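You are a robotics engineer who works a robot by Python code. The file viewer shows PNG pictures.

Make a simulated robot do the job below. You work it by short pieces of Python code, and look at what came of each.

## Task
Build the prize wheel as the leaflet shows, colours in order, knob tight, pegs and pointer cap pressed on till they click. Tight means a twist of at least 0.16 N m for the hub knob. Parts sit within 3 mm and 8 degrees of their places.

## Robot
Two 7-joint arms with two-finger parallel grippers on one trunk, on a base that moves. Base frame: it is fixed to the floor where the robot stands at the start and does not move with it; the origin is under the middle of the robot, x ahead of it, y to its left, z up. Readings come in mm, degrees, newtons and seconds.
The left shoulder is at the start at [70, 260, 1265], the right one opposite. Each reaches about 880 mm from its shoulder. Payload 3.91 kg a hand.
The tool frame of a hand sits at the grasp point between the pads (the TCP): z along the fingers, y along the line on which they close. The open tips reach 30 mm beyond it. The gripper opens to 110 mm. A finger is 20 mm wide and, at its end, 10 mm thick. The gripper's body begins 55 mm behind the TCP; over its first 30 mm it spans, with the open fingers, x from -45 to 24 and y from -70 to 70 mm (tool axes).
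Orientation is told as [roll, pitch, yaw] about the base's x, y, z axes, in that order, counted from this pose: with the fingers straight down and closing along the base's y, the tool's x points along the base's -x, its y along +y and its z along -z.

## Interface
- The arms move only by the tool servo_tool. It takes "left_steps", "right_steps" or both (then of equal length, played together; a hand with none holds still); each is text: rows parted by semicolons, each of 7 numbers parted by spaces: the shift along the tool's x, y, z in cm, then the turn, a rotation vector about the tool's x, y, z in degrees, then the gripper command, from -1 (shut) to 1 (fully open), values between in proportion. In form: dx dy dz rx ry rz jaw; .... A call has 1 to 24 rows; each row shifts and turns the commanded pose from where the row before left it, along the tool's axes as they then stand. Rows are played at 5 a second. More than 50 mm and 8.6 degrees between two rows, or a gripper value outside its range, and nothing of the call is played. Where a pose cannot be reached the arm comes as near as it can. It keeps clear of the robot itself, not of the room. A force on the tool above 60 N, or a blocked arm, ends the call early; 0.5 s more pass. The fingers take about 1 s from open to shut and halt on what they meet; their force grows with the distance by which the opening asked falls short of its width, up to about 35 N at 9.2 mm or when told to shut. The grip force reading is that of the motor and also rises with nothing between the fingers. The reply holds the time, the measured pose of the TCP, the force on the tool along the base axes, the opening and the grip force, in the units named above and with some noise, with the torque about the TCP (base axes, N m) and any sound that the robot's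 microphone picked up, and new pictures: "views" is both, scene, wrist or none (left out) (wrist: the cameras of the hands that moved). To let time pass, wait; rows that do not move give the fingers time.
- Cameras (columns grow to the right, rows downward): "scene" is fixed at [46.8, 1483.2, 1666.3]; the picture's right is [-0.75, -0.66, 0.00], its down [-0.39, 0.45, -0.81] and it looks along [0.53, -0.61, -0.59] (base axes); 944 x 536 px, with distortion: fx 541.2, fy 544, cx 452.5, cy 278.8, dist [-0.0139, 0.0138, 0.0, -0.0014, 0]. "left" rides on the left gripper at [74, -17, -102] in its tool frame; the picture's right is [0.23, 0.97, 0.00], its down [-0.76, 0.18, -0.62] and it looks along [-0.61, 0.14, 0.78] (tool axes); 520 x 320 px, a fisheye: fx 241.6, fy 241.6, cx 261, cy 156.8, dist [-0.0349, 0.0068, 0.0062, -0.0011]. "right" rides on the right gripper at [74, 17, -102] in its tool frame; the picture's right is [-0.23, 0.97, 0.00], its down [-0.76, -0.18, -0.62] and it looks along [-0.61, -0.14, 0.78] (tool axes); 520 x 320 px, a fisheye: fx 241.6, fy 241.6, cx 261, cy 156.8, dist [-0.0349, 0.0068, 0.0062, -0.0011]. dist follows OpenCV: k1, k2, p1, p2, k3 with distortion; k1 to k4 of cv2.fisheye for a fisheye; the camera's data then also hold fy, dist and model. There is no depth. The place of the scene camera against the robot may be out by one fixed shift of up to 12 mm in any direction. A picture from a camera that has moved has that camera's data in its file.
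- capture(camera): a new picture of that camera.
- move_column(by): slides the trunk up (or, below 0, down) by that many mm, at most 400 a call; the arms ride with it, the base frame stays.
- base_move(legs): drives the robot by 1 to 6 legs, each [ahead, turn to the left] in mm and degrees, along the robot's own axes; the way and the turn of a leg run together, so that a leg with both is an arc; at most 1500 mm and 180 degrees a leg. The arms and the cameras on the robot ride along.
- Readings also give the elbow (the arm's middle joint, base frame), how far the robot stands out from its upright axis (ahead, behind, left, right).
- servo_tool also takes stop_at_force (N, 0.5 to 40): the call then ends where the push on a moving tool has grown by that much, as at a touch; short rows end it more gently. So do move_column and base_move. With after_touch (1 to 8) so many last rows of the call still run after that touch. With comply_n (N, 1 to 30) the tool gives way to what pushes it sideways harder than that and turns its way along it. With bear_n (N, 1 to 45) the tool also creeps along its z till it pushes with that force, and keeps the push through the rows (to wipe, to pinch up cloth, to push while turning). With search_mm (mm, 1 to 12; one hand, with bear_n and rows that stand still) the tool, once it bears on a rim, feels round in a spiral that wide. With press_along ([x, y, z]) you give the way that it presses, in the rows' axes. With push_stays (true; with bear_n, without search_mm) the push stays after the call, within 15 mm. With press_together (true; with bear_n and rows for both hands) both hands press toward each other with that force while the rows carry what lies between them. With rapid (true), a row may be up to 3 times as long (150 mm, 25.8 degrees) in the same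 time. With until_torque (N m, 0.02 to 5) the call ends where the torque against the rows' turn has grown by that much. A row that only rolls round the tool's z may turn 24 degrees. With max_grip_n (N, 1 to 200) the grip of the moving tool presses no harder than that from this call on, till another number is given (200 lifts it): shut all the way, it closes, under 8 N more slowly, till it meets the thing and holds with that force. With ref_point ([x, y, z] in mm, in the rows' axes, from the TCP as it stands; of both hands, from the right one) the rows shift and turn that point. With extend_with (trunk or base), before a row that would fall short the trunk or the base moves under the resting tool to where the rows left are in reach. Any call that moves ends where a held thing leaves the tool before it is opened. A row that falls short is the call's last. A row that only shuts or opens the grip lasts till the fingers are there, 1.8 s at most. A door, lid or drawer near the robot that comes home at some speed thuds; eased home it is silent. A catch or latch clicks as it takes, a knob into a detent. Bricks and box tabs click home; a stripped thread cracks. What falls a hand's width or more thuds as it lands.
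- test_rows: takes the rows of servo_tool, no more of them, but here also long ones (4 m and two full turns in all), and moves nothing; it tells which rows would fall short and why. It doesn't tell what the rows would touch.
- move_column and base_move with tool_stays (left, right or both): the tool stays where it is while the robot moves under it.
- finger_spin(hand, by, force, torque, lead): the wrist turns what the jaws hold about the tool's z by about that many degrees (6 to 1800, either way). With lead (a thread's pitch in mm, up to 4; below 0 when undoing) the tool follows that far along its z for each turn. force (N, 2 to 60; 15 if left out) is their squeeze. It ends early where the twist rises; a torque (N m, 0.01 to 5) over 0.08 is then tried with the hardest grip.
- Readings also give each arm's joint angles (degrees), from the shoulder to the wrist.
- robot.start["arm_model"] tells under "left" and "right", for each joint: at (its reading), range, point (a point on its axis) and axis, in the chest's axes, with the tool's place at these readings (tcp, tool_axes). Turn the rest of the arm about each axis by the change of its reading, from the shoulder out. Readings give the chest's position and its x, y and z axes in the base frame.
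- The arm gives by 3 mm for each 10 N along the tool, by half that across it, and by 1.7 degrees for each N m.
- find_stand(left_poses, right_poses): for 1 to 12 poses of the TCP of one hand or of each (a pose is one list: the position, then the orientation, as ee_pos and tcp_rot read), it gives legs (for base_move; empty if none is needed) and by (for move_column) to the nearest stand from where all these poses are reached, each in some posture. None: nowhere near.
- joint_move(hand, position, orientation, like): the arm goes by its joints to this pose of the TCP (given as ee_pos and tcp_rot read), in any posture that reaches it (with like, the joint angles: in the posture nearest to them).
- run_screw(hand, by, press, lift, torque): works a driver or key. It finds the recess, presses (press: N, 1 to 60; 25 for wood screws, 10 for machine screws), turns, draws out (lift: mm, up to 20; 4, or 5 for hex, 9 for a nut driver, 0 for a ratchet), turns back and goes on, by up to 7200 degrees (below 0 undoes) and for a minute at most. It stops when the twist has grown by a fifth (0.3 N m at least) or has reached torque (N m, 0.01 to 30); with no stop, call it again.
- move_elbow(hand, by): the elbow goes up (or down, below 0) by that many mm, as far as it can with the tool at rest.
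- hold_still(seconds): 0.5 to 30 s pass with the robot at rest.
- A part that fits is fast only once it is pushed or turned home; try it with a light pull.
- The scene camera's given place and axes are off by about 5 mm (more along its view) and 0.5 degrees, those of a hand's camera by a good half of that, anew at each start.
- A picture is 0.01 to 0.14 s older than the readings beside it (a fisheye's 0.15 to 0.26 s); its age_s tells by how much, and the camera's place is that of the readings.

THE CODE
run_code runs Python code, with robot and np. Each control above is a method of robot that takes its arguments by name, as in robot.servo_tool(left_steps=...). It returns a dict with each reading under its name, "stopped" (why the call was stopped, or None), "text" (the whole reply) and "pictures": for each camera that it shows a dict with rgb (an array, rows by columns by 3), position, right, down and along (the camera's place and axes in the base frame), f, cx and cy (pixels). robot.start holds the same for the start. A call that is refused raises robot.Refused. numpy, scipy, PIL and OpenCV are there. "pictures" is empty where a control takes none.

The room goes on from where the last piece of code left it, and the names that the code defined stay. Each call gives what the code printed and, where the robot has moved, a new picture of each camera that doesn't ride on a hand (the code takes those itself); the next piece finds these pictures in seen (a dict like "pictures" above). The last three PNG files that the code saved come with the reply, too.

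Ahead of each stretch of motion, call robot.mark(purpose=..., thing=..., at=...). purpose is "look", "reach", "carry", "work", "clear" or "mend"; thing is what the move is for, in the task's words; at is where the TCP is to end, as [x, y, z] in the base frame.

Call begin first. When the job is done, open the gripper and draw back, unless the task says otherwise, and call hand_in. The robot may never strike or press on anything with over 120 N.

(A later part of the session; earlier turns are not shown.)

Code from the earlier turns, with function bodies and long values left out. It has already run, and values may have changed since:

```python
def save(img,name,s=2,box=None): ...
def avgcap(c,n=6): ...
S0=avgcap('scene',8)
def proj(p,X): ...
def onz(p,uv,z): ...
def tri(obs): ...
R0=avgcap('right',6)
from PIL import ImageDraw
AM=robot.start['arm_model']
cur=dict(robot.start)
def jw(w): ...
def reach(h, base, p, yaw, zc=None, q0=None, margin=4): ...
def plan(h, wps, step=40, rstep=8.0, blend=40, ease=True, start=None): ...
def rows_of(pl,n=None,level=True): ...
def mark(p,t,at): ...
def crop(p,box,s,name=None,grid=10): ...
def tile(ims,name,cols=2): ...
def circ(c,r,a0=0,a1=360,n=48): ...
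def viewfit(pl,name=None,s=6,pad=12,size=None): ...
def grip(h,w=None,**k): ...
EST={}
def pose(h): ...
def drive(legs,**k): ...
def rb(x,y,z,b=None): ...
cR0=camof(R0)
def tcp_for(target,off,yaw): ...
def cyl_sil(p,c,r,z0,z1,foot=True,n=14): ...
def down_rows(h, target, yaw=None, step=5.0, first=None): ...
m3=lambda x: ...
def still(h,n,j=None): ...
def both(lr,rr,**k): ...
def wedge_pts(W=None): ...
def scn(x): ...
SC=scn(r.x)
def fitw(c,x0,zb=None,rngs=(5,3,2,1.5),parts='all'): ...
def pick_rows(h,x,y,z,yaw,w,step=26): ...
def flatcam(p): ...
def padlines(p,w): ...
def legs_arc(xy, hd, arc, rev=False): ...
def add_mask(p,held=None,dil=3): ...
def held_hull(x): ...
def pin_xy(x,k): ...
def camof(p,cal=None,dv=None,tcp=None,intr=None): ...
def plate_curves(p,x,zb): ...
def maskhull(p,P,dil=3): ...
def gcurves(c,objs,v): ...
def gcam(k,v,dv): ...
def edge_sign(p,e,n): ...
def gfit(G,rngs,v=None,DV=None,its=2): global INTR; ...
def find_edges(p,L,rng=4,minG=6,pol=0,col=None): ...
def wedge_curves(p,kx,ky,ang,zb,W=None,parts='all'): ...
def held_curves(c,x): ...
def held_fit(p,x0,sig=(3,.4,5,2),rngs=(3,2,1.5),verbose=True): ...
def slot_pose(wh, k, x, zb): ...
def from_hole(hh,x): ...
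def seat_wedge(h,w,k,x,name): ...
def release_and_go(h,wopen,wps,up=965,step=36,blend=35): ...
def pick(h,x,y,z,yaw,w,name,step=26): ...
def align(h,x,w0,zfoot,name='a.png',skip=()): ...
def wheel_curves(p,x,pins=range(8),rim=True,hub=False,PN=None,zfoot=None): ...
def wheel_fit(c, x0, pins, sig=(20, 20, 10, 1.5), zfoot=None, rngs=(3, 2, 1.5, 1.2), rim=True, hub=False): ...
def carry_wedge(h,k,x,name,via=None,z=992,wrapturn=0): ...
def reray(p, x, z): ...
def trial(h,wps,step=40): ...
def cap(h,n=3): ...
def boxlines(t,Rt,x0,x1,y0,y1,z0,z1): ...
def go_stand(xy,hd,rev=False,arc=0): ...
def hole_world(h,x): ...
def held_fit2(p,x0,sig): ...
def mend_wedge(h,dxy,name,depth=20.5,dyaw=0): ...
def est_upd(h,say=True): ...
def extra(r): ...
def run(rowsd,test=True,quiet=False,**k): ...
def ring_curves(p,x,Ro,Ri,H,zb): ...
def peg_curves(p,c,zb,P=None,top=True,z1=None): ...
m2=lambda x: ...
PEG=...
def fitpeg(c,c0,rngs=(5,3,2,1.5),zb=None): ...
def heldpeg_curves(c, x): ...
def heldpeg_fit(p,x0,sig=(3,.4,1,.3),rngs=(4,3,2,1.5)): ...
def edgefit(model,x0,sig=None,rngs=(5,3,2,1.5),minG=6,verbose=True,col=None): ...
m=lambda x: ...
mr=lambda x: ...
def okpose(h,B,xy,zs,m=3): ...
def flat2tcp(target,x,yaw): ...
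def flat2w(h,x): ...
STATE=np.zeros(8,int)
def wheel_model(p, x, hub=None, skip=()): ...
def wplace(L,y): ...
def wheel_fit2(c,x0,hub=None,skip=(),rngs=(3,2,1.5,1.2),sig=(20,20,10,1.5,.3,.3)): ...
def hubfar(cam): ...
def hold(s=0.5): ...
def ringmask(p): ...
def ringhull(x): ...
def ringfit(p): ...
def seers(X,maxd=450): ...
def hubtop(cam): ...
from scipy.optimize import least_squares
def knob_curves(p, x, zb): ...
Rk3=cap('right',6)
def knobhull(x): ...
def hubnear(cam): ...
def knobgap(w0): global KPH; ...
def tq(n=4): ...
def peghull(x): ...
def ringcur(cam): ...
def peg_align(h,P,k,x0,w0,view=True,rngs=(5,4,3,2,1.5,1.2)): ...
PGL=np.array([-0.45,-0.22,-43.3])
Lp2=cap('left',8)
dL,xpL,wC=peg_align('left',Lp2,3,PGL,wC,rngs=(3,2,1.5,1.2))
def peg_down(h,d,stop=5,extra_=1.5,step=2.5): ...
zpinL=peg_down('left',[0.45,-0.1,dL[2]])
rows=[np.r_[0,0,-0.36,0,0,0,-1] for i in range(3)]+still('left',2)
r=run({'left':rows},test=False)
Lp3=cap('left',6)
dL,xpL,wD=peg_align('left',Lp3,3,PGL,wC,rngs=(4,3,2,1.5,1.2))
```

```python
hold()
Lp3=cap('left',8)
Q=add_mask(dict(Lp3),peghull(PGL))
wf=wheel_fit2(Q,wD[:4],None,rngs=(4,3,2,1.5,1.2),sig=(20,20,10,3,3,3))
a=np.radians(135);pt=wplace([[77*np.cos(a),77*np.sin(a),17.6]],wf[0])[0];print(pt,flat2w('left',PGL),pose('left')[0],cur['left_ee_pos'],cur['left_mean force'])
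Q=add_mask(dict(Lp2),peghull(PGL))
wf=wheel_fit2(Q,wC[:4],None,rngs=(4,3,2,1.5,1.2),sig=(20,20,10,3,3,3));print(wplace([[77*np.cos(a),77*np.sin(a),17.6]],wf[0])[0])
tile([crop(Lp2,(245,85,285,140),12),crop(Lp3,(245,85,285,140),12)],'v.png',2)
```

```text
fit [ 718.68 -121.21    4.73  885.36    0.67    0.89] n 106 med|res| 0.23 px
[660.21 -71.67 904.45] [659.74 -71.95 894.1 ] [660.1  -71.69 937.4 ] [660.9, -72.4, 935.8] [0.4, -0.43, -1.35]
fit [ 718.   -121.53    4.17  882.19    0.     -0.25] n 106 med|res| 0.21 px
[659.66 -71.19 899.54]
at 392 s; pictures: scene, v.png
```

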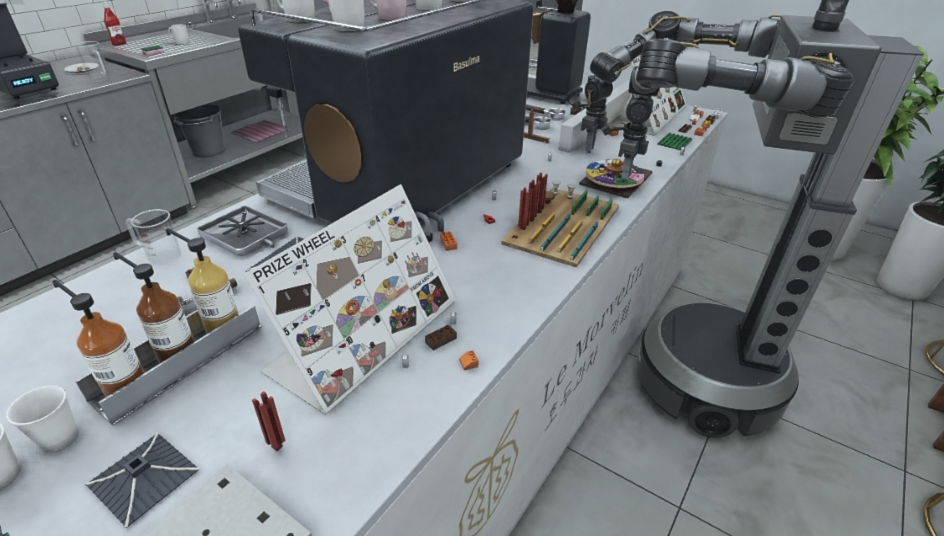

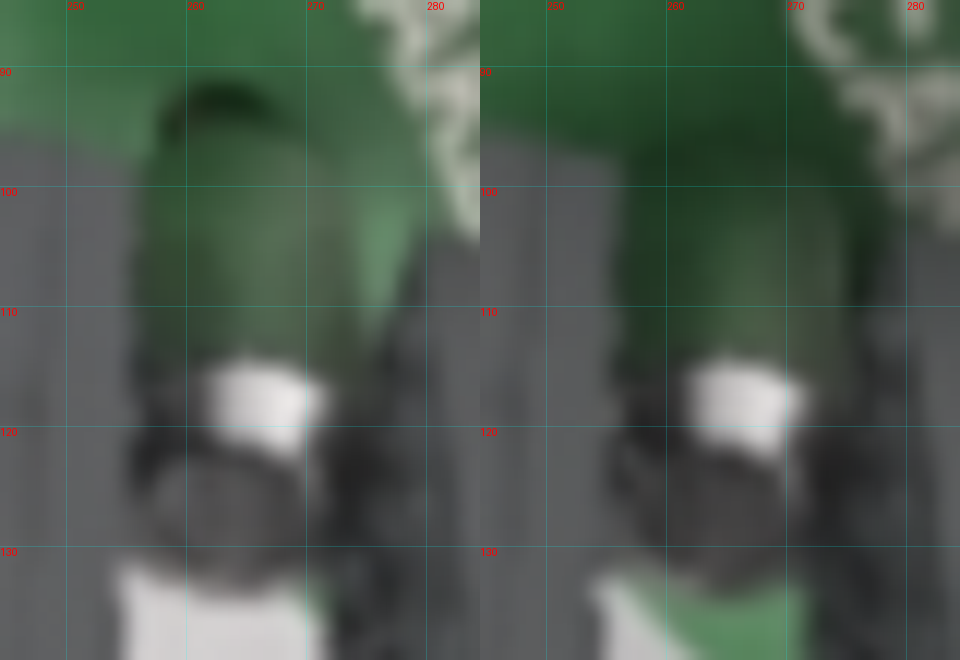

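```python
STATE[3]=1
WH=np.array([718.9,-122.0,4.6,882.8])
mark('clear','peg',[610,20,1020])
grip('left',19,quiet=True)
EST['left'][0][2]=cur['left_ee_pos'][2]
p0=pose('left')[0]
lr=rows_of(plan('left',[([p0[0],p0[1],975],190,jw(19)),([610,20,1020],190,jw(30))],step=26,blend=25))
PGR=np.array([0.2,0.3,-43.6])
pk=pin_xy(WH,7);tgR=flat2tcp([pk[0],pk[1],WH[3]+17.6+4],PGR,225);print(tgR)
p0=pose('right')[0]
rr=rows_of(plan('right',[([p0[0],p0[1],945],185,None),([p0[0]-25,p0[1]+20,992],192,None),([tgR[0]+8,tgR[1]-8,990],223,None),(tgR,225,None)],step=30,blend=30))
print(len(lr),len(rr))
mark('carry','peg',tgR)
r=both(lr,rr+still('right',1))
hold()
Rp3=cap('right',8)
dR,xpR,wE=peg_align('right',Rp3,7,PGR,WH)
```

```text
innov left [-1.1 -0.7  0.6] [ 0.27  0.01 -0.07]
[ 777.61 -172.26  948.  ]
7 11
  innov left [ 0.6  0.6 -1.4] [-0.13  0.18 -0.1 ]
  innov right [ 0.2 -1.5  0.1] [-0.07  0.07  0.1 ]
left p [610.6, 20.6, 1018.6] rot [0.1, -0.2, -170.1] F [-0.3, 0.5, -0.3] T [0.03, -0.02, 0.02] w 29.5 0.0 q [110, 30, -116, 119, -68, 8, -15]
right p [777.8, -173.8, 948.1] rot [0.0, -0.1, -134.9] F [0.0, 0.0, 0.3] T [0.02, 0.02, -0.03] w 12.5 35.0 q [98, -2, -117, 79, -65, 14, -32]
  t 395.5 base [258.8, -347.2, 21.6] chest z 1261.6 stopped None
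fit [  0.73   0.47 -43.6   -0.  ] n 58 med|res| 0.75 px
fit [ 718.02 -121.85    4.57  882.26   -0.03    0.11] n 128 med|res| 0.25 px
pin top [ 776.67 -171.78  899.78] peg underside [ 777.83 -171.77  904.43] diff [-1.17 -0.01 -4.65]
at 396 s; pictures: scene, v.png, v2.png
```

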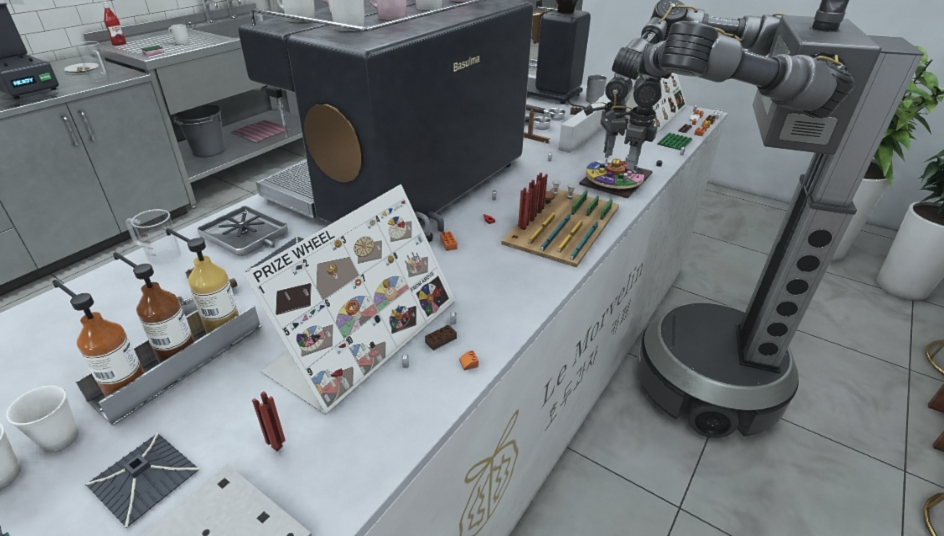

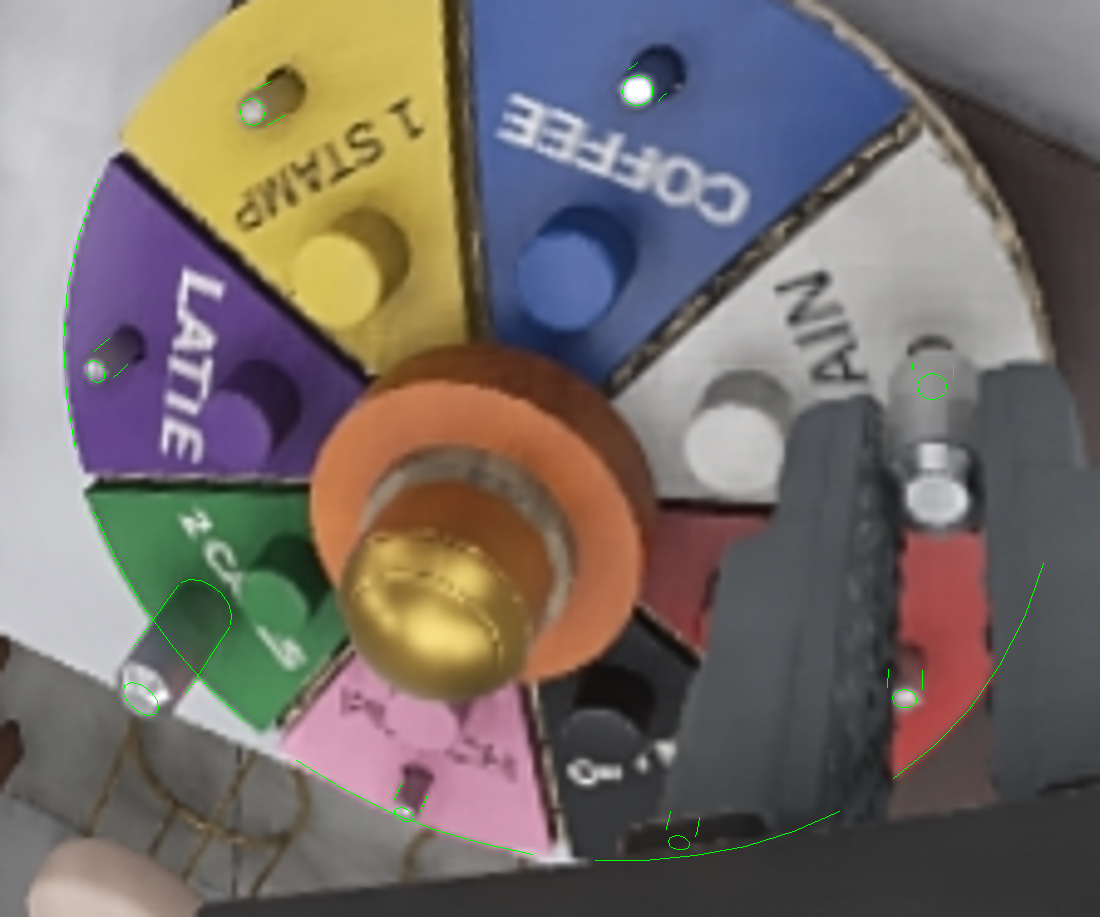

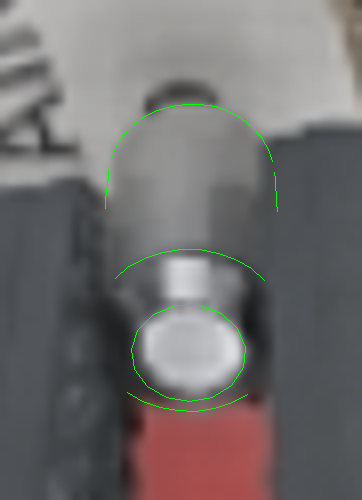

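```python
def hp_curves(c,x,rt=3.6,h=24.6,H=28.0):
    v=c['position'][:2]-np.array(x[:2]);an=np.degrees(np.arctan2(v[1],v[0]));r=7.03;T=lambda L:L+np.array(x[:3])
    out=[circ([0,0,0],r,an-70,an+70,16),circ([0,0,H],rt,0,360,20),circ([0,0,h],r,an-30,an+30,6),circ([0,0,h],r,an+150,an+210,6)]
    return [(c,T(L)) for L in out]
c=flatcam(Rp3);c.pop('mask',None)
m=lambda x:hp_curves(c,[x[0],x[1],-43.6],x[2],x[3],x[4])
x=edgefit(m,[0.7,0.4,3.6,24.6,28],sig=(2,1,1,1,.5),rngs=(2.5,2,1.5,1.2),minG=4)
viewfit(m(x),'v2.png',size=700)
```

```text
fit [ 0.91  0.16  3.54 25.2  27.79] n 41 med|res| 0.16 px
at 396 s; pictures: v2.png
```

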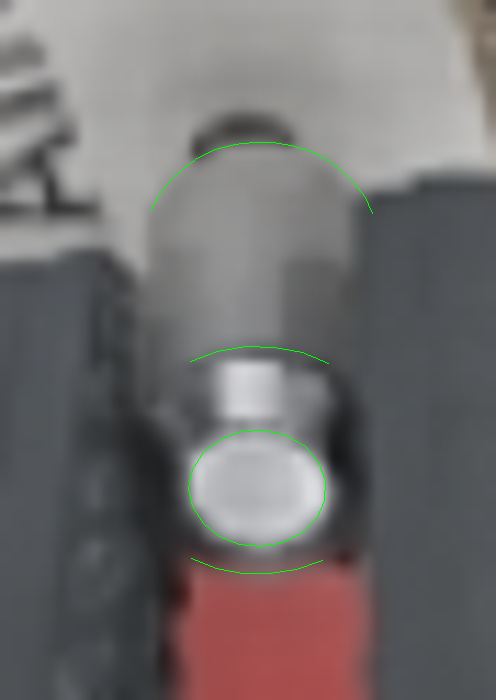

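```python
def hpfit(P,x0):
    c=flatcam(P);c.pop('mask',None)
    m=lambda x:hp_curves(c,[x[0],x[1],x0[2]],3.6,24.4,27.8)
    x=edgefit(m,x0[:2],sig=(2,.4),rngs=(3,2.5,2,1.5),minG=4);return np.r_[x,x0[2]],m(x)
def pintop(w,k):
    a=np.radians(45*k);return wplace([[77*np.cos(a),77*np.sin(a),17.6]],w)[0]
def peg_press(h,d,name='peg',seat=11.3,over=7.5,stop=18):
    p0,R0=pose(h);f1=p0+[d[0],d[1],-0.7];zs=p0[2]+d[2]-seat
    rows=rows_of(plan(h,[(f1,None,None)],step=5,ease=False))
    rows+=rows_of(plan(h,[([f1[0],f1[1],zs+3],None,None)],step=2.6,ease=False,start=(f1,R0)),level=False)
    n=int(round((3+over)/1.5));rows+=[np.r_[0,0,(3+over)/n/10,0,0,0,-1] for i in range(n)]
    z0=cur[h+'_ee_pos'][2];mark('work',name,[f1[0],f1[1],zs])
    r=run({h:rows+still(h,1)},stop_at_force=stop)
    snap='snap' in r['text'] or 'click' in r['text']
    print('on by %.1f of %.1f'%(z0-cur[h+'_ee_pos'][2]+d[2],seat),'SNAP' if snap else 'no sound');return z0+d[2],snap,r
def pull(h,zp,up):
    r=run({h:[np.r_[0,0,-up/30,0,0,0,-1] for i in range(3)]+still(h,2)},test=False,quiet=True)
    EST[h][0][2]=cur[h+'_ee_pos'][2]
    print('pull: on by %.1f'%(zp-cur[h+'_ee_pos'][2]),'mean force',cur[h+'_mean force'],r['stopped'])
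PGR=np.array([0.9,0.16,-43.6])
d=pintop(wE,7)-flat2w('right',PGR);print(d)
zp,snap,r=peg_press('right',d)
if snap and not r['stopped']: pull('right',zp,10.0)
```

```text
[-1.5   0.09 -4.66]
  > heard: snap
  innov right [-0.1 -0.3  6.2] [-0.07 -0.21  0.17]
  (estimate reset) right
right p [776.1, -172.8, 930.8] rot [0.2, 0.1, -134.8] F [3.1, -2.6, 14.6] T [0.01, -0.08, 0.0] w 12.5 35.0 q [96, -2, -118, 78, -64, 12, -33]
  t 399.2 base [258.8, -347.2, 21.6] chest z 1262.0 stopped None
on by 12.8 of 11.3 SNAP
  innov right [ 1.7  0.9 -7.2] [-0.07  0.35 -0.  ]
  (estimate reset) right
pull: on by 10.0 mean force [1.18, -0.96, -1.68] None
at 400 s; pictures: scene
```

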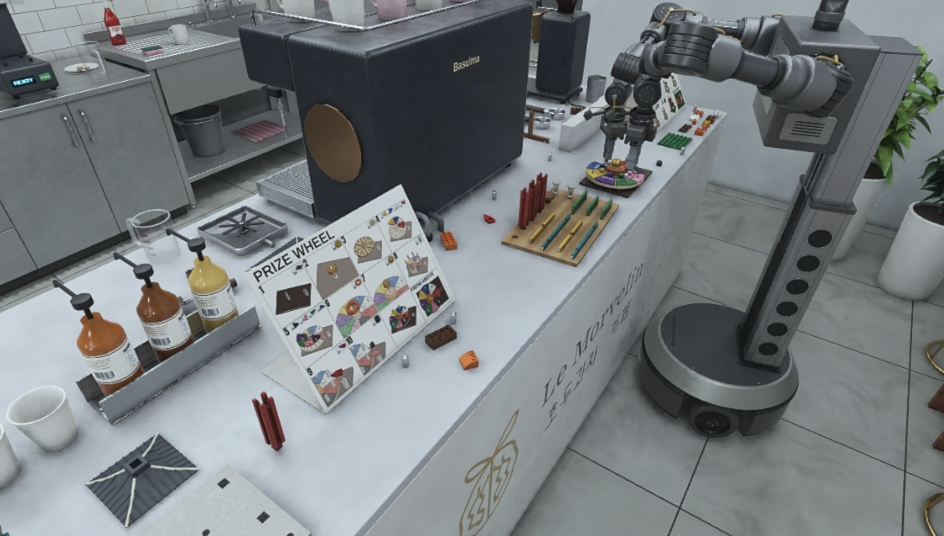

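```python
STATE[7]=1
s=seers([785,-1004,860],1200);print(s)
```

```text
[(648, 'Rk2', [377.0, 305.0]), (653, 'Rk', [419.0, 268.0]), (828, 'R0', [87.0, 207.0]), (830, 'cR0', [87.0, 205.0]), (894, 'Rp3', [485.0, 245.0]), (957, 'Rk4', [73.0, 273.0]), (961, 'Rk3', [74.0, 270.0])]
at 400 s; pictures: none, as the robot has not moved
```

```python
ims=[]
for k in ['R0','Rp3','Rk3']:
    v=globals()[k];uv=proj(v,np.array([[785,-1004,860.]]))[0];u0,v0=int(uv[0]),int(uv[1])
    b=(max(0,u0-35),max(0,v0-35),min(520,u0+35),min(320,v0+35));im=crop(v,b,10,grid=0);d_=ImageDraw.Draw(im);x_,y_=(uv[0]-b[0]+.5)*10,(uv[1]-b[1]+.5)*10;d_.ellipse([x_-25,y_-25,x_+25,y_+25],outline=(0,255,0));ims.append(im)
uv=proj(SC,np.array([[785,-1004,860.]]))[0];print(uv)
Sn=avgcap('scene',8)
b=(int(uv[0])-40,int(uv[1])-25,int(uv[0])+30,int(uv[1])+45)
im=crop(Sn,b,10,grid=0);d_=ImageDraw.Draw(im);x_,y_=(uv[0]-b[0]+.5)*10,(uv[1]-b[1]+.5)*10;d_.ellipse([x_-25,y_-25,x_+25,y_+25],outline=(0,255,0));ims.append(im)
tile(ims,'v.png',2)
```

```text
[694.42 106.91]
at 400 s; pictures: v.png
```

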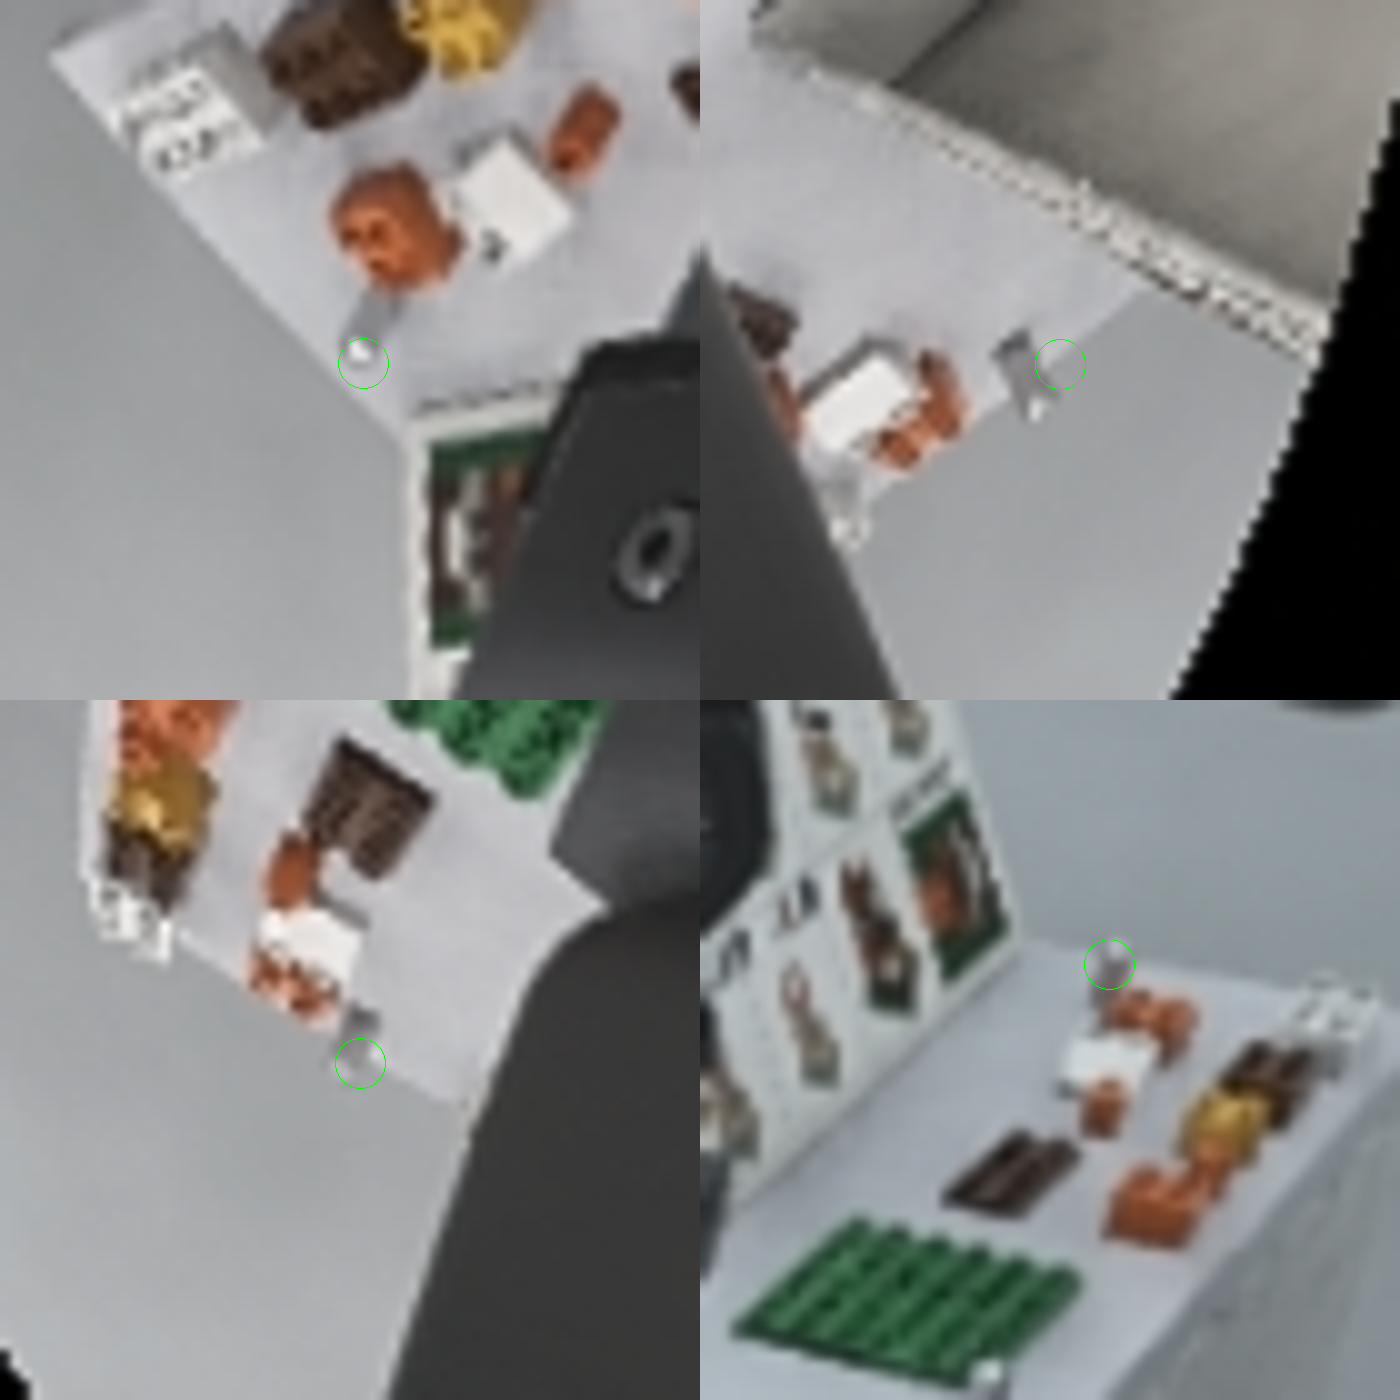

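```python
def tuv(v,px,half=(35,35),X=[785,-1004,860.]):
    uv=proj(v,np.array([X]))[0];b=(max(0,int(uv[0])-half[0]),max(0,int(uv[1])-half[1]));return (b[0]+px[0]/10-.5,b[1]+px[1]/10-.5)
R0c=cR0
oR0=lambda px:tuv(R0,px);oS=lambda px:tuv(SC,px,(40,25))
print('H top',tri([(R0c,oR0((358,352))),(Rp3,tuv(Rp3,(337,408))),(Rk3,tuv(Rk3,(370,358))),(SC,oS((412,250)))]))
print('on z',onz(R0c,oR0((358,352)),876),onz(Rp3,tuv(Rp3,(337,408)),876),onz(Rk3,tuv(Rk3,(370,358)),876),onz(SC,oS((412,250)),876))
print('orange',tri([(R0c,oR0((375,220))),(Rp3,tuv(Rp3,(220,430))),(Rk3,tuv(Rk3,(295,290))),(SC,oS((455,305)))]))
print('leaflet corner',onz(R0c,oR0((410,420)),848),onz(SC,oS((325,250)),848))
crop(S0,(610,30,730,160),8,'v.png')
```

```text
H top (array([ 779.13, -989.48,  868.11]), [4.2202242193813255, 7.135833682458277, 10.447756494052275, 3.294493979326344])
on z [[ 773.34 -983.64  876.  ]] [[ 774.53 -963.33  876.  ]] [[ 775.25 -915.68  876.  ]] [[ 776.21 -973.32  876.  ]]
orange (array([ 741.61, -947.9 ,  861.98]), [5.894275089522459, 3.2250910285206333, 4.7428665876225224, 5.075551917659575])
leaflet corner [[  835.2  -1038.18   848.  ]] [[  831.83 -1034.15   848.  ]]
at 400 s; pictures: v.png
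```

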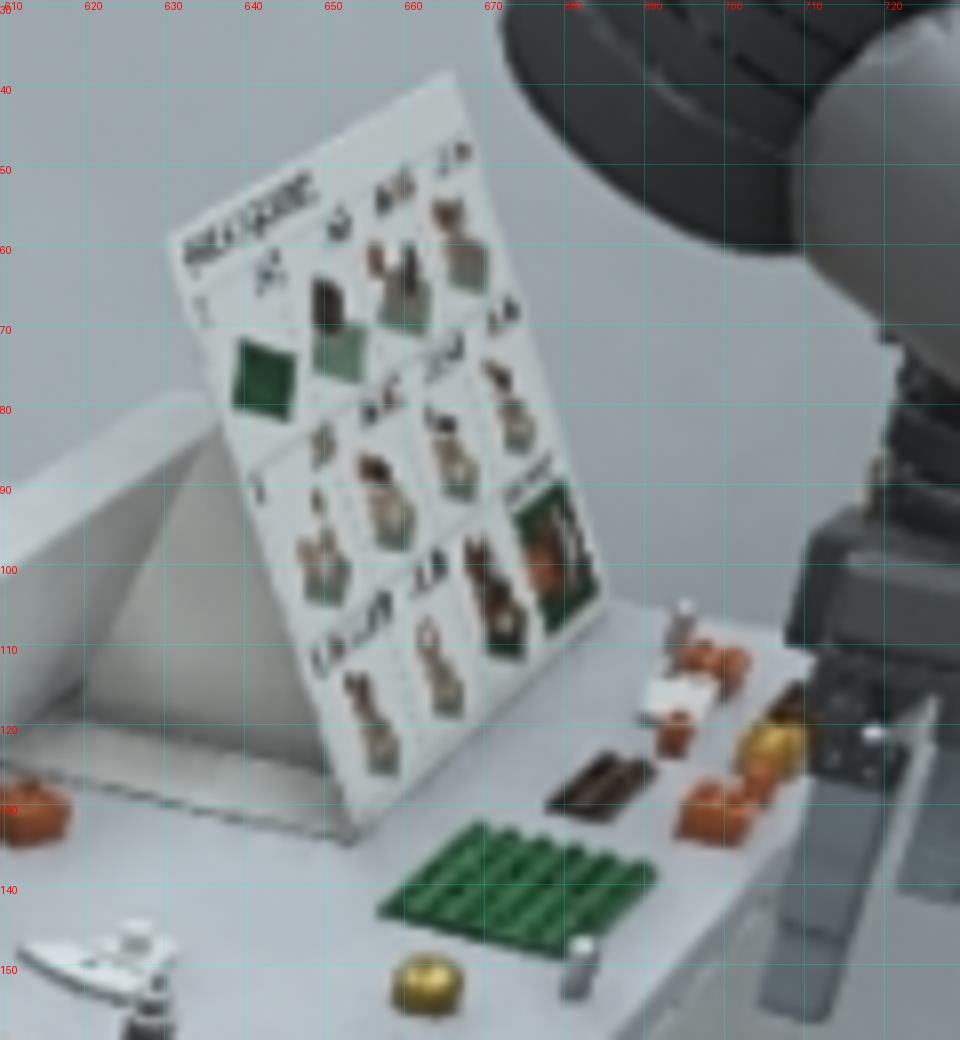

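```python
PEG['H']=np.array([775,-980.])
print('wall foot',[onz(SC,uv,0)[0].round() for uv in [(722,187),(770,197),(900,222)]])
for hd in (21.6,14,6):
    B=[258.8,-347.2,hd]
    print(hd)
    for z in (892,1000):
        print('  R H',reach('right',B,[775,-980,z],316));print('  L G',reach('left',B,[635,-499,z],185))
print(AM['right']['range'])
print(robot.find_stand(right_poses=[[775,-980,892,0,0,-44],[775,-980,990,0,0,-44]],left_poses=[[635,-499,892,0,0,185],[635,-499,990,0,0,185]])['text'])
crop(Sn,(690,120,944,300),5,'v.png',grid=20)
```

```text
wall foot [array([  830., -2204.,     0.]), array([  542., -2268.,    -0.]), array([ -151., -2448.,     0.])]
21.6
  R H (True, 548, [247.0, -778.0, -370.0], 'j7=133', [73, 93, -102, 68, -64, 11, 68])
  L G (False, 584, [294.0, -280.0, -370.0], 'j7=-14', [58, -19, -82, 85, -80, -32, -178])
  R H (False, 548, [247.0, -778.0, -262.0], 'j7=118', [123, 84, -143, 47, -80, 19, 53])
  L G (False, 584, [294.0, -280.0, -262.0], 'j7=1', [78, -19, -82, 93, -80, -12, -162])
14
  R H (True, 554, [348.0, -739.0, -370.0], 'j7=139', [105, 79, -139, 67, -59, 15, 81])
  L G (False, 561, [328.0, -238.0, -370.0], 'j7=-3', [66, -19, -87, 82, -80, -24, -175])
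  R H (False, 554, [348.0, -739.0, -262.0], 'j7=132', [130, 81, -143, 67, -80, 11, 74])
  L G (False, 561, [328.0, -238.0, -262.0], 'j7=9', [85, -19, -85, 91, -80, -6, -162])
6
  R H (True, 567, [447.0, -683.0, -370.0], 'j7=141', [97, 65, -134, 63, -57, 19, 92])
  L G (False, 535, [358.0, -190.0, -370.0], 'j7=6', [73, -19, -93, 81, -80, -16, -172])
  R H (True, 567, [447.0, -683.0, -262.0], 'j7=137', [117, 67, -138, 67, -73, 18, 88])
  L G (False, 535, [358.0, -190.0, -262.0], 'j7=17', [91, -19, -90, 89, -80, 0, -162])
[[-66.0, 170.0], [-23.0, 147.0], [-147.0, 147.0], [2.0, 144.0], [-84.0, 84.0], [-115.0, 115.0], [-172, 172]]
legs: [[0.0, 63.4], [-167.7, 0.0], [0.0, -63.4]]
by: 0.0
at 400 s; pictures: scene, v.png
```

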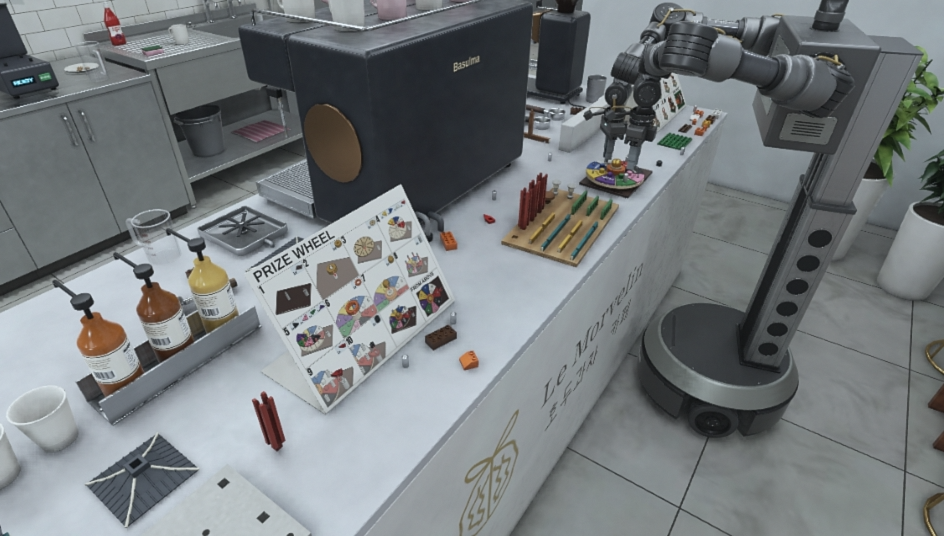

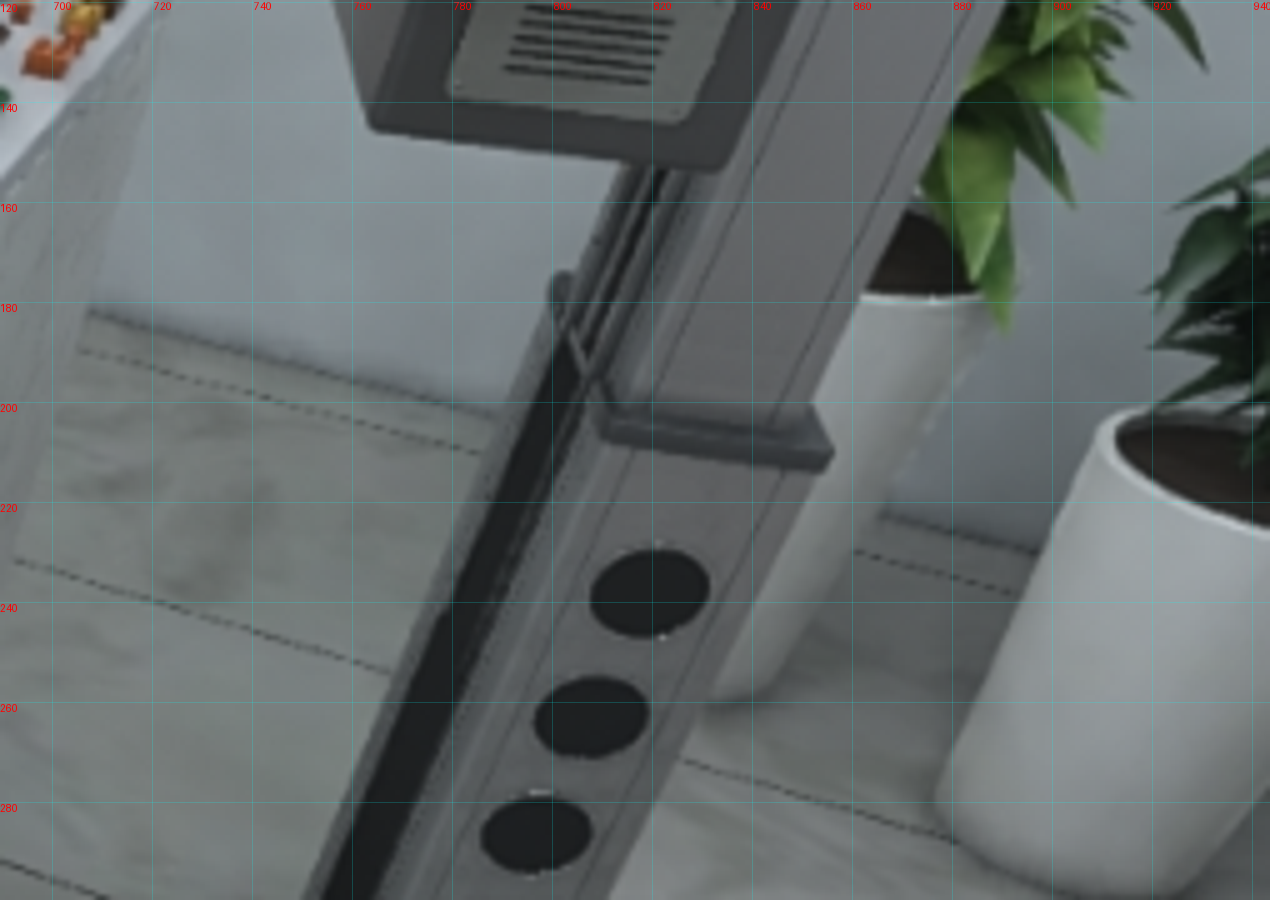

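```python
mark('clear','peg',[776,-175,1000])
grip('right',19,quiet=True)
p0=pose('right')[0]
rr=rows_of(plan('right',[([p0[0],p0[1],975],225,jw(19)),([p0[0]-15,p0[1]-25,1000],215,jw(28))],step=24,blend=15))
lr=rows_of(plan('left',[(rb(360,370,1020),200,None)],step=38))
print(len(lr),len(rr),rb(360,370,1020))
r=both(lr,rr,quiet=True)
mark('reach','peg',[775,-980,945])
drive([[0,-18.6]])
wps=[([735,-600,1000],175,jw(28)),([762,-950,1000],139,jw(28)),([775,-980,945],136,jw(28))]
rows=rows_of(plan('right',wps,step=42,blend=40));print(len(rows))
r=run({'right':rows+still('right',1,jw(28))})
hold()
Rh=cap('right',6);save(Rh['rgb'],'v.png',s=2)
```

```text
  innov right [-2.5  0.4 -0.5] [0. 0. 0.]
7 5 [ 457.31  129.34 1020.  ]
  innov left [1.8 0.3 0.3] [0.09 0.03 0.  ]
  innov right [1.2 0.5 2.3] [ 0.07 -0.44 -0.1 ]
  innov left [ 1.4  4.7 -0.8] [ 0.19 -0.09  0.3 ]
  innov right [1.5 6.8 0.5] [ 0.14 -0.23  0.23]
left p [599.4, 41.8, 1019.3] rot [-0.2, 0.1, -178.3] F [0.0, 0.1, 0.1] T [0.0, 0.01, -0.02] w 29.5 0.0 q [118, 61, -122, 138, -76, 4, -17]
right p [784.0, -362.1, 1001.3] rot [0.0, 0.4, -163.4] F [-0.3, -0.3, -1.0] T [0.02, 0.0, 0.01] w 27.7 0.1 q [103, 4, -110, 90, -70, 12, -17]
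  t 405.6 base [257.5, -351.3, 3.0] chest z 1260.3 stopped None
17
  innov right [1.8 1.2 0.5] [ 0.01 -0.28  0.2 ]
right p [776.8, -978.8, 945.5] rot [-0.2, 0.2, 136.2] F [-0.4, 0.7, 1.0] T [0.04, -0.02, 0.02] w 27.7 0.1 q [103, 63, -129, 64, -68, 17, -41]
  t 409.7 base [257.5, -351.3, 3.0] chest z 1259.5 stopped None
at 410 s; pictures: scene, v.png
```

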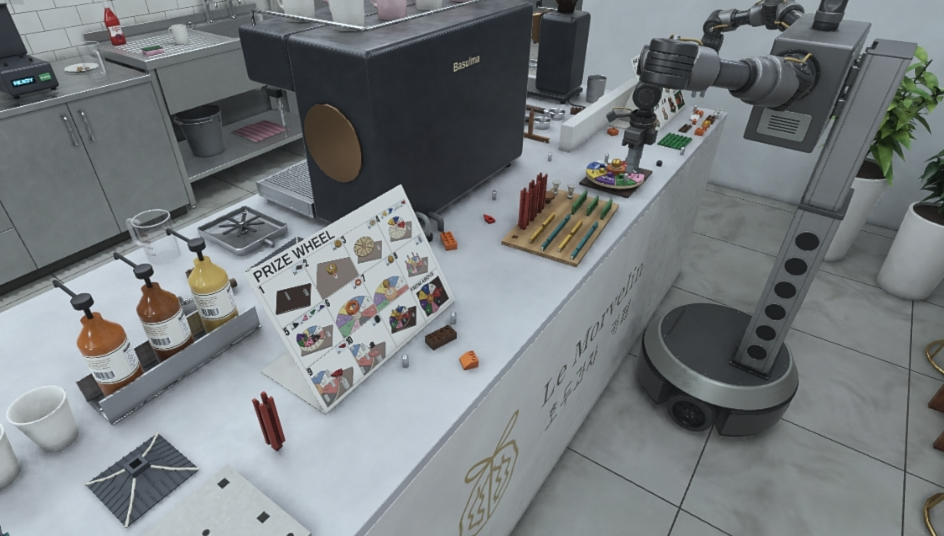

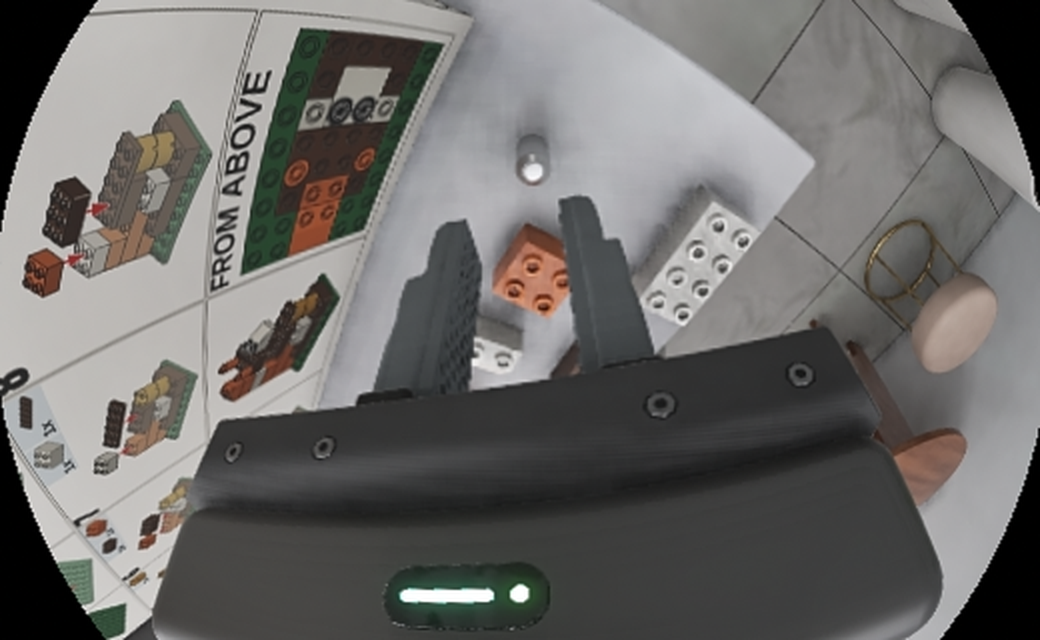

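```python
c0=onz(Rh,(266.3,85.5),876)[0];print(c0)
h_=fitpeg(add_mask(dict(Rh)),c0[:2]);PEG['H']=h_[:2]
print('leaflet bottom edge',[onz(Rh,(u/2,v/2),848)[0].round() for u,v in [(474,17),(400,175),(350,300),(322,400)]])
print('brick corner',onz(Rh,(530/2,223/2),848))
```

```text
[ 775.27 -987.02  876.  ]
fit [ 775.18 -987.  ] n 65 med|res| 0.23 px
leaflet bottom edge [array([  827., -1023.,   848.]), array([ 819., -945.,  848.]), array([ 812., -864.,  848.]), array([ 801., -770.,  848.])]
brick corner [[ 754.89 -955.27  848.  ]]
at 410 s; pictures: none, as the robot has not moved
```

```python
s=least_squares(lambda x:proj(SC,np.array([[827+x[0]*0.995,-1023+x[0]*0.098,848+x[1]]]))[0]-[665.5,38],[140,260]).x;print('lean',s,np.degrees(np.arctan2(s[0],s[1])))
if s[0]/s[1]>0.42:
    ok=pick('right',775.2,-987,892.5,136,26,'peg',step=20)
    hold()
    Rh2=cap('right',6)
    PGR,cv=hpfit(Rh2,[0.3,0.15,848-pose('right')[0][2]]);viewfit(cv,'v.png',size=600);print(PGR)
```

```text
lean [154.63 265.7 ] 30.197868264188962
  innov right [-1.   1.2 -1. ] [ 0.   -0.14  0.1 ]
  before closing F [-0.4, 0.7, 0.5] p [774.2, -985.8, 891.5]
  innov right [-0.4  0.7 -1. ] [ 0.07 -0.02  0.07]
right p [774.4, -985.9, 891.1] rot [-0.1, 0.0, 136.1] F [0.3, -0.1, -0.2] T [0.01, 0.0, 0.0] w 12.7 34.9 q [90, 62, -120, 57, -64, 16, -44]
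  t 412.5 base [257.5, -351.3, 3.0] chest z 1262.7 stopped None
fit [-1.36  0.42] n 39 med|res| 0.24 px
[ -1.36   0.42 -43.8 ]
at 413 s; pictures: scene, v.png
```

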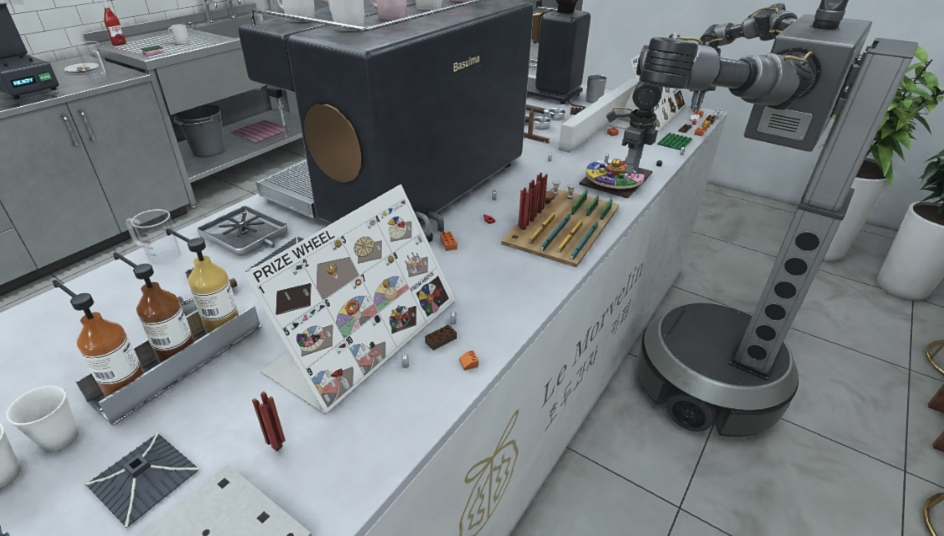

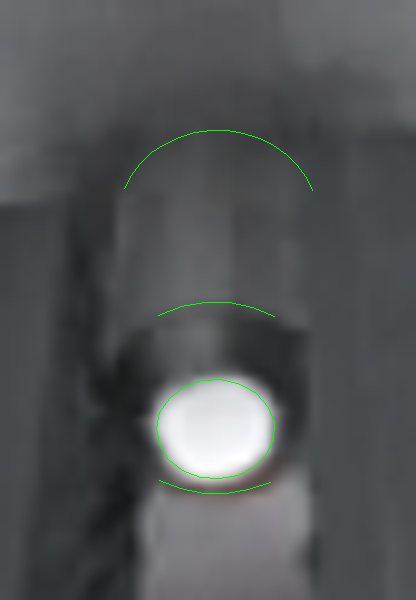

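```python
PGR=np.array([-1.15,0.3,-43.45])
def peg_align(h,P,k,x0,w0,view=True,rngs=(6,5,4,3,2,1.5,1.2)):
    xp,cv=hpfit(P,x0)
    Q=add_mask(dict(P),peghull(xp))
    M=maskhull(Q,np.vstack([circ([w0[0],w0[1],w0[3]+26],16,0,360,16),circ([w0[0],w0[1],w0[3]+46],16,0,360,16)])) if 0 else None
    wf=wheel_fit2(Q,w0[:4],None,skip=(),rngs=rngs)
    w=wf[0];pt=pintop(w,k);pb=flat2w(h,xp)
    if view:
        viewfit(wf[1],'v.png',size=1000);viewfit(cv,'v2.png',size=450)
    print('pin top',pt,'peg underside',pb,'diff',pt-pb);return pt-pb,xp[:3],w
pk=pin_xy(WH,6);tgR=flat2tcp([pk[0],pk[1],WH[3]+17.6+4],PGR,185);print(tgR)
p0=pose('right')[0]
rr=rows_of(plan('right',[([p0[0],p0[1],950],136,None),([p0[0]-18,p0[1]+45,998],139,None),([725,-600,998],162,None),([tgR[0],tgR[1]-5,995],185,None),(tgR,185,None)],step=42,blend=32))
print(len(rr))
mark('carry','peg',tgR)
r=run({'right':rr+still('right',1)})
hold()
Rh3=cap('right',8)
dR,PGR,wF=peg_align('right',Rh3,6,PGR,WH)
```

```text
[ 726.25 -198.95  947.85]
23
  innov right [ 1.1  1.8 -0.2] [0.09 0.11 0.1 ]
right p [727.3, -197.2, 947.6] rot [-0.1, -0.1, -174.9] F [-0.8, -0.4, -0.7] T [0.0, -0.01, 0.0] w 12.7 34.9 q [97, -22, -114, 68, -67, 16, 0]
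  t 418.2 base [257.5, -351.3, 3.0] chest z 1259.9 stopped None
fit [-0.37  0.22] n 31 med|res| 0.29 px
fit [ 716.54 -122.71    5.47  883.36   -0.09    0.07] n 142 med|res| 0.26 px
pin top [ 723.9  -199.33  901.07] peg underside [ 726.55 -197.58  904.26] diff [-2.65 -1.75 -3.19]
at 419 s; pictures: scene, v.png, v2.png
```

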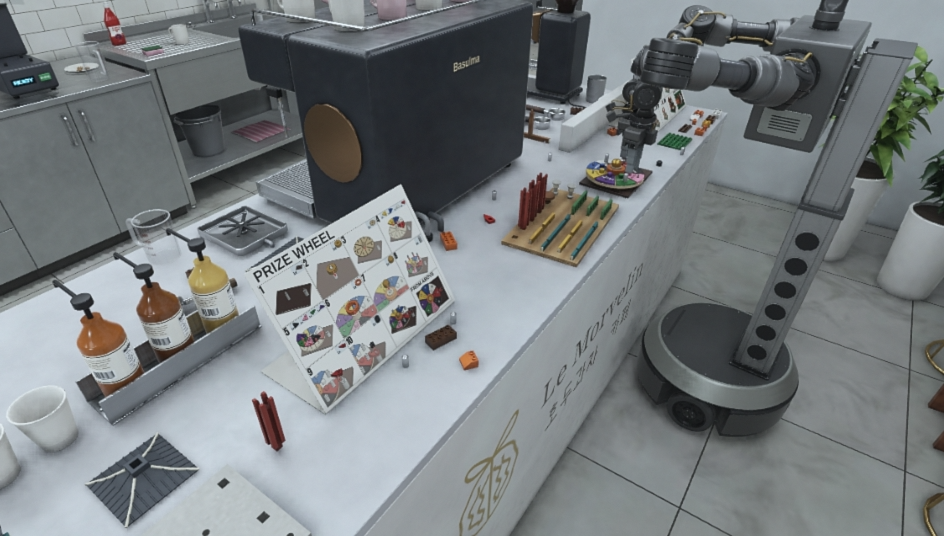

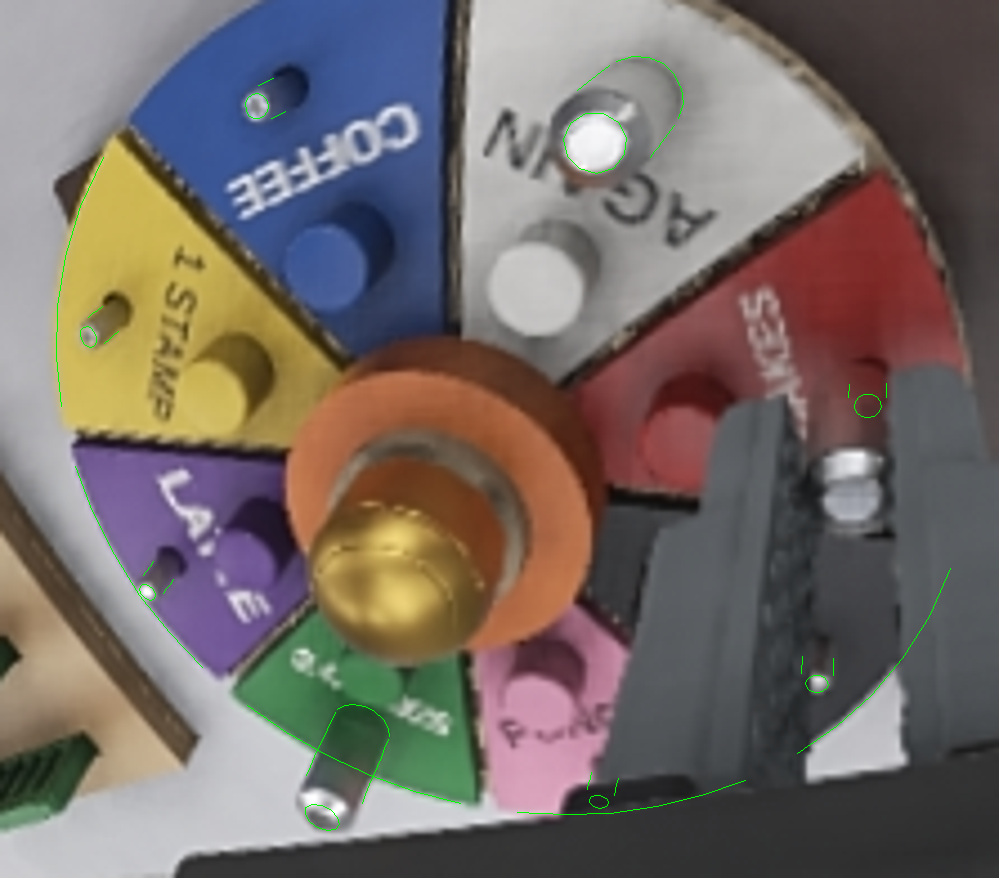

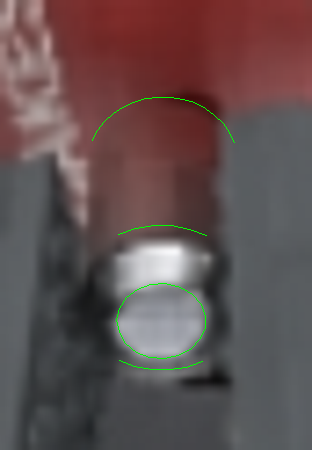

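```python
def hp_curves(c,x,rt=3.7,h=25.0,H=27.9):
    v=c['position'][:2]-np.array(x[:2]);an=np.degrees(np.arctan2(v[1],v[0]));r=7.03;T=lambda L:L+np.array(x[:3])
    out=[circ([0,0,0],r,an-70,an+70,12),circ([0,0,H],rt,0,360,20),circ([0,0,h],6.35,an-30,an+30,6),circ([0,0,h],6.35,an+150,an+210,6)]
    return [(c,T(L)) for L in out]
def hpfit(P,x0):
    c=flatcam(P);c.pop('mask',None)
    m=lambda x:hp_curves(c,[x[0],x[1],x0[2]])
    x=edgefit(m,x0[:2],sig=(2,.4),rngs=(2.5,2,1.5,1.2),minG=4);return np.r_[x,x0[2]],m(x)
a1,cv1=hpfit(Rh2,[-1.1,.3,-43.45]);a2,cv2_=hpfit(Rh3,[-1.1,.3,-43.45]);a3,cv3=hpfit(Rp3,[.9,.16,-43.6])
viewfit(cv2_,'v2.png',size=450)
PGR=np.r_[(a1[:2]+a2[:2])/2,-43.45]
d=pintop(wF,6)-flat2w('right',PGR);print(PGR,d)
assert abs(a1[0]-a2[0])<0.7
zp,snap,r=peg_press('right',d)
if snap and not r['stopped']: pull('right',zp,10.0)
```

```text
fit [-0.91  0.3 ] n 34 med|res| 0.31 px
fit [-0.38  0.22] n 31 med|res| 0.35 px
fit [1.03 0.16] n 39 med|res| 0.40 px
[ -0.64   0.26 -43.45] [-2.38 -1.77 -3.19]
  > heard: snap
  innov right [-0.4  0.3  4. ] [ 0.32 -0.17 -0.16]
right p [724.2, -199.3, 929.7] rot [-0.3, 0.2, -175.1] F [0.8, 0.3, 12.2] T [0.06, 0.0, -0.02] w 12.7 35.6 q [95, -22, -115, 69, -66, 14, 1]
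  t 421.8 base [257.5, -351.3, 3.0] chest z 1261.5 stopped None
on by 14.9 of 11.3 SNAP
  innov right [ 0.2  0.2 -2.8] [-0.2   0.05  0.09]
pull: on by 10.3 mean force [-0.22, 0.02, -1.58] None
at 423 s; pictures: scene, v2.png
```

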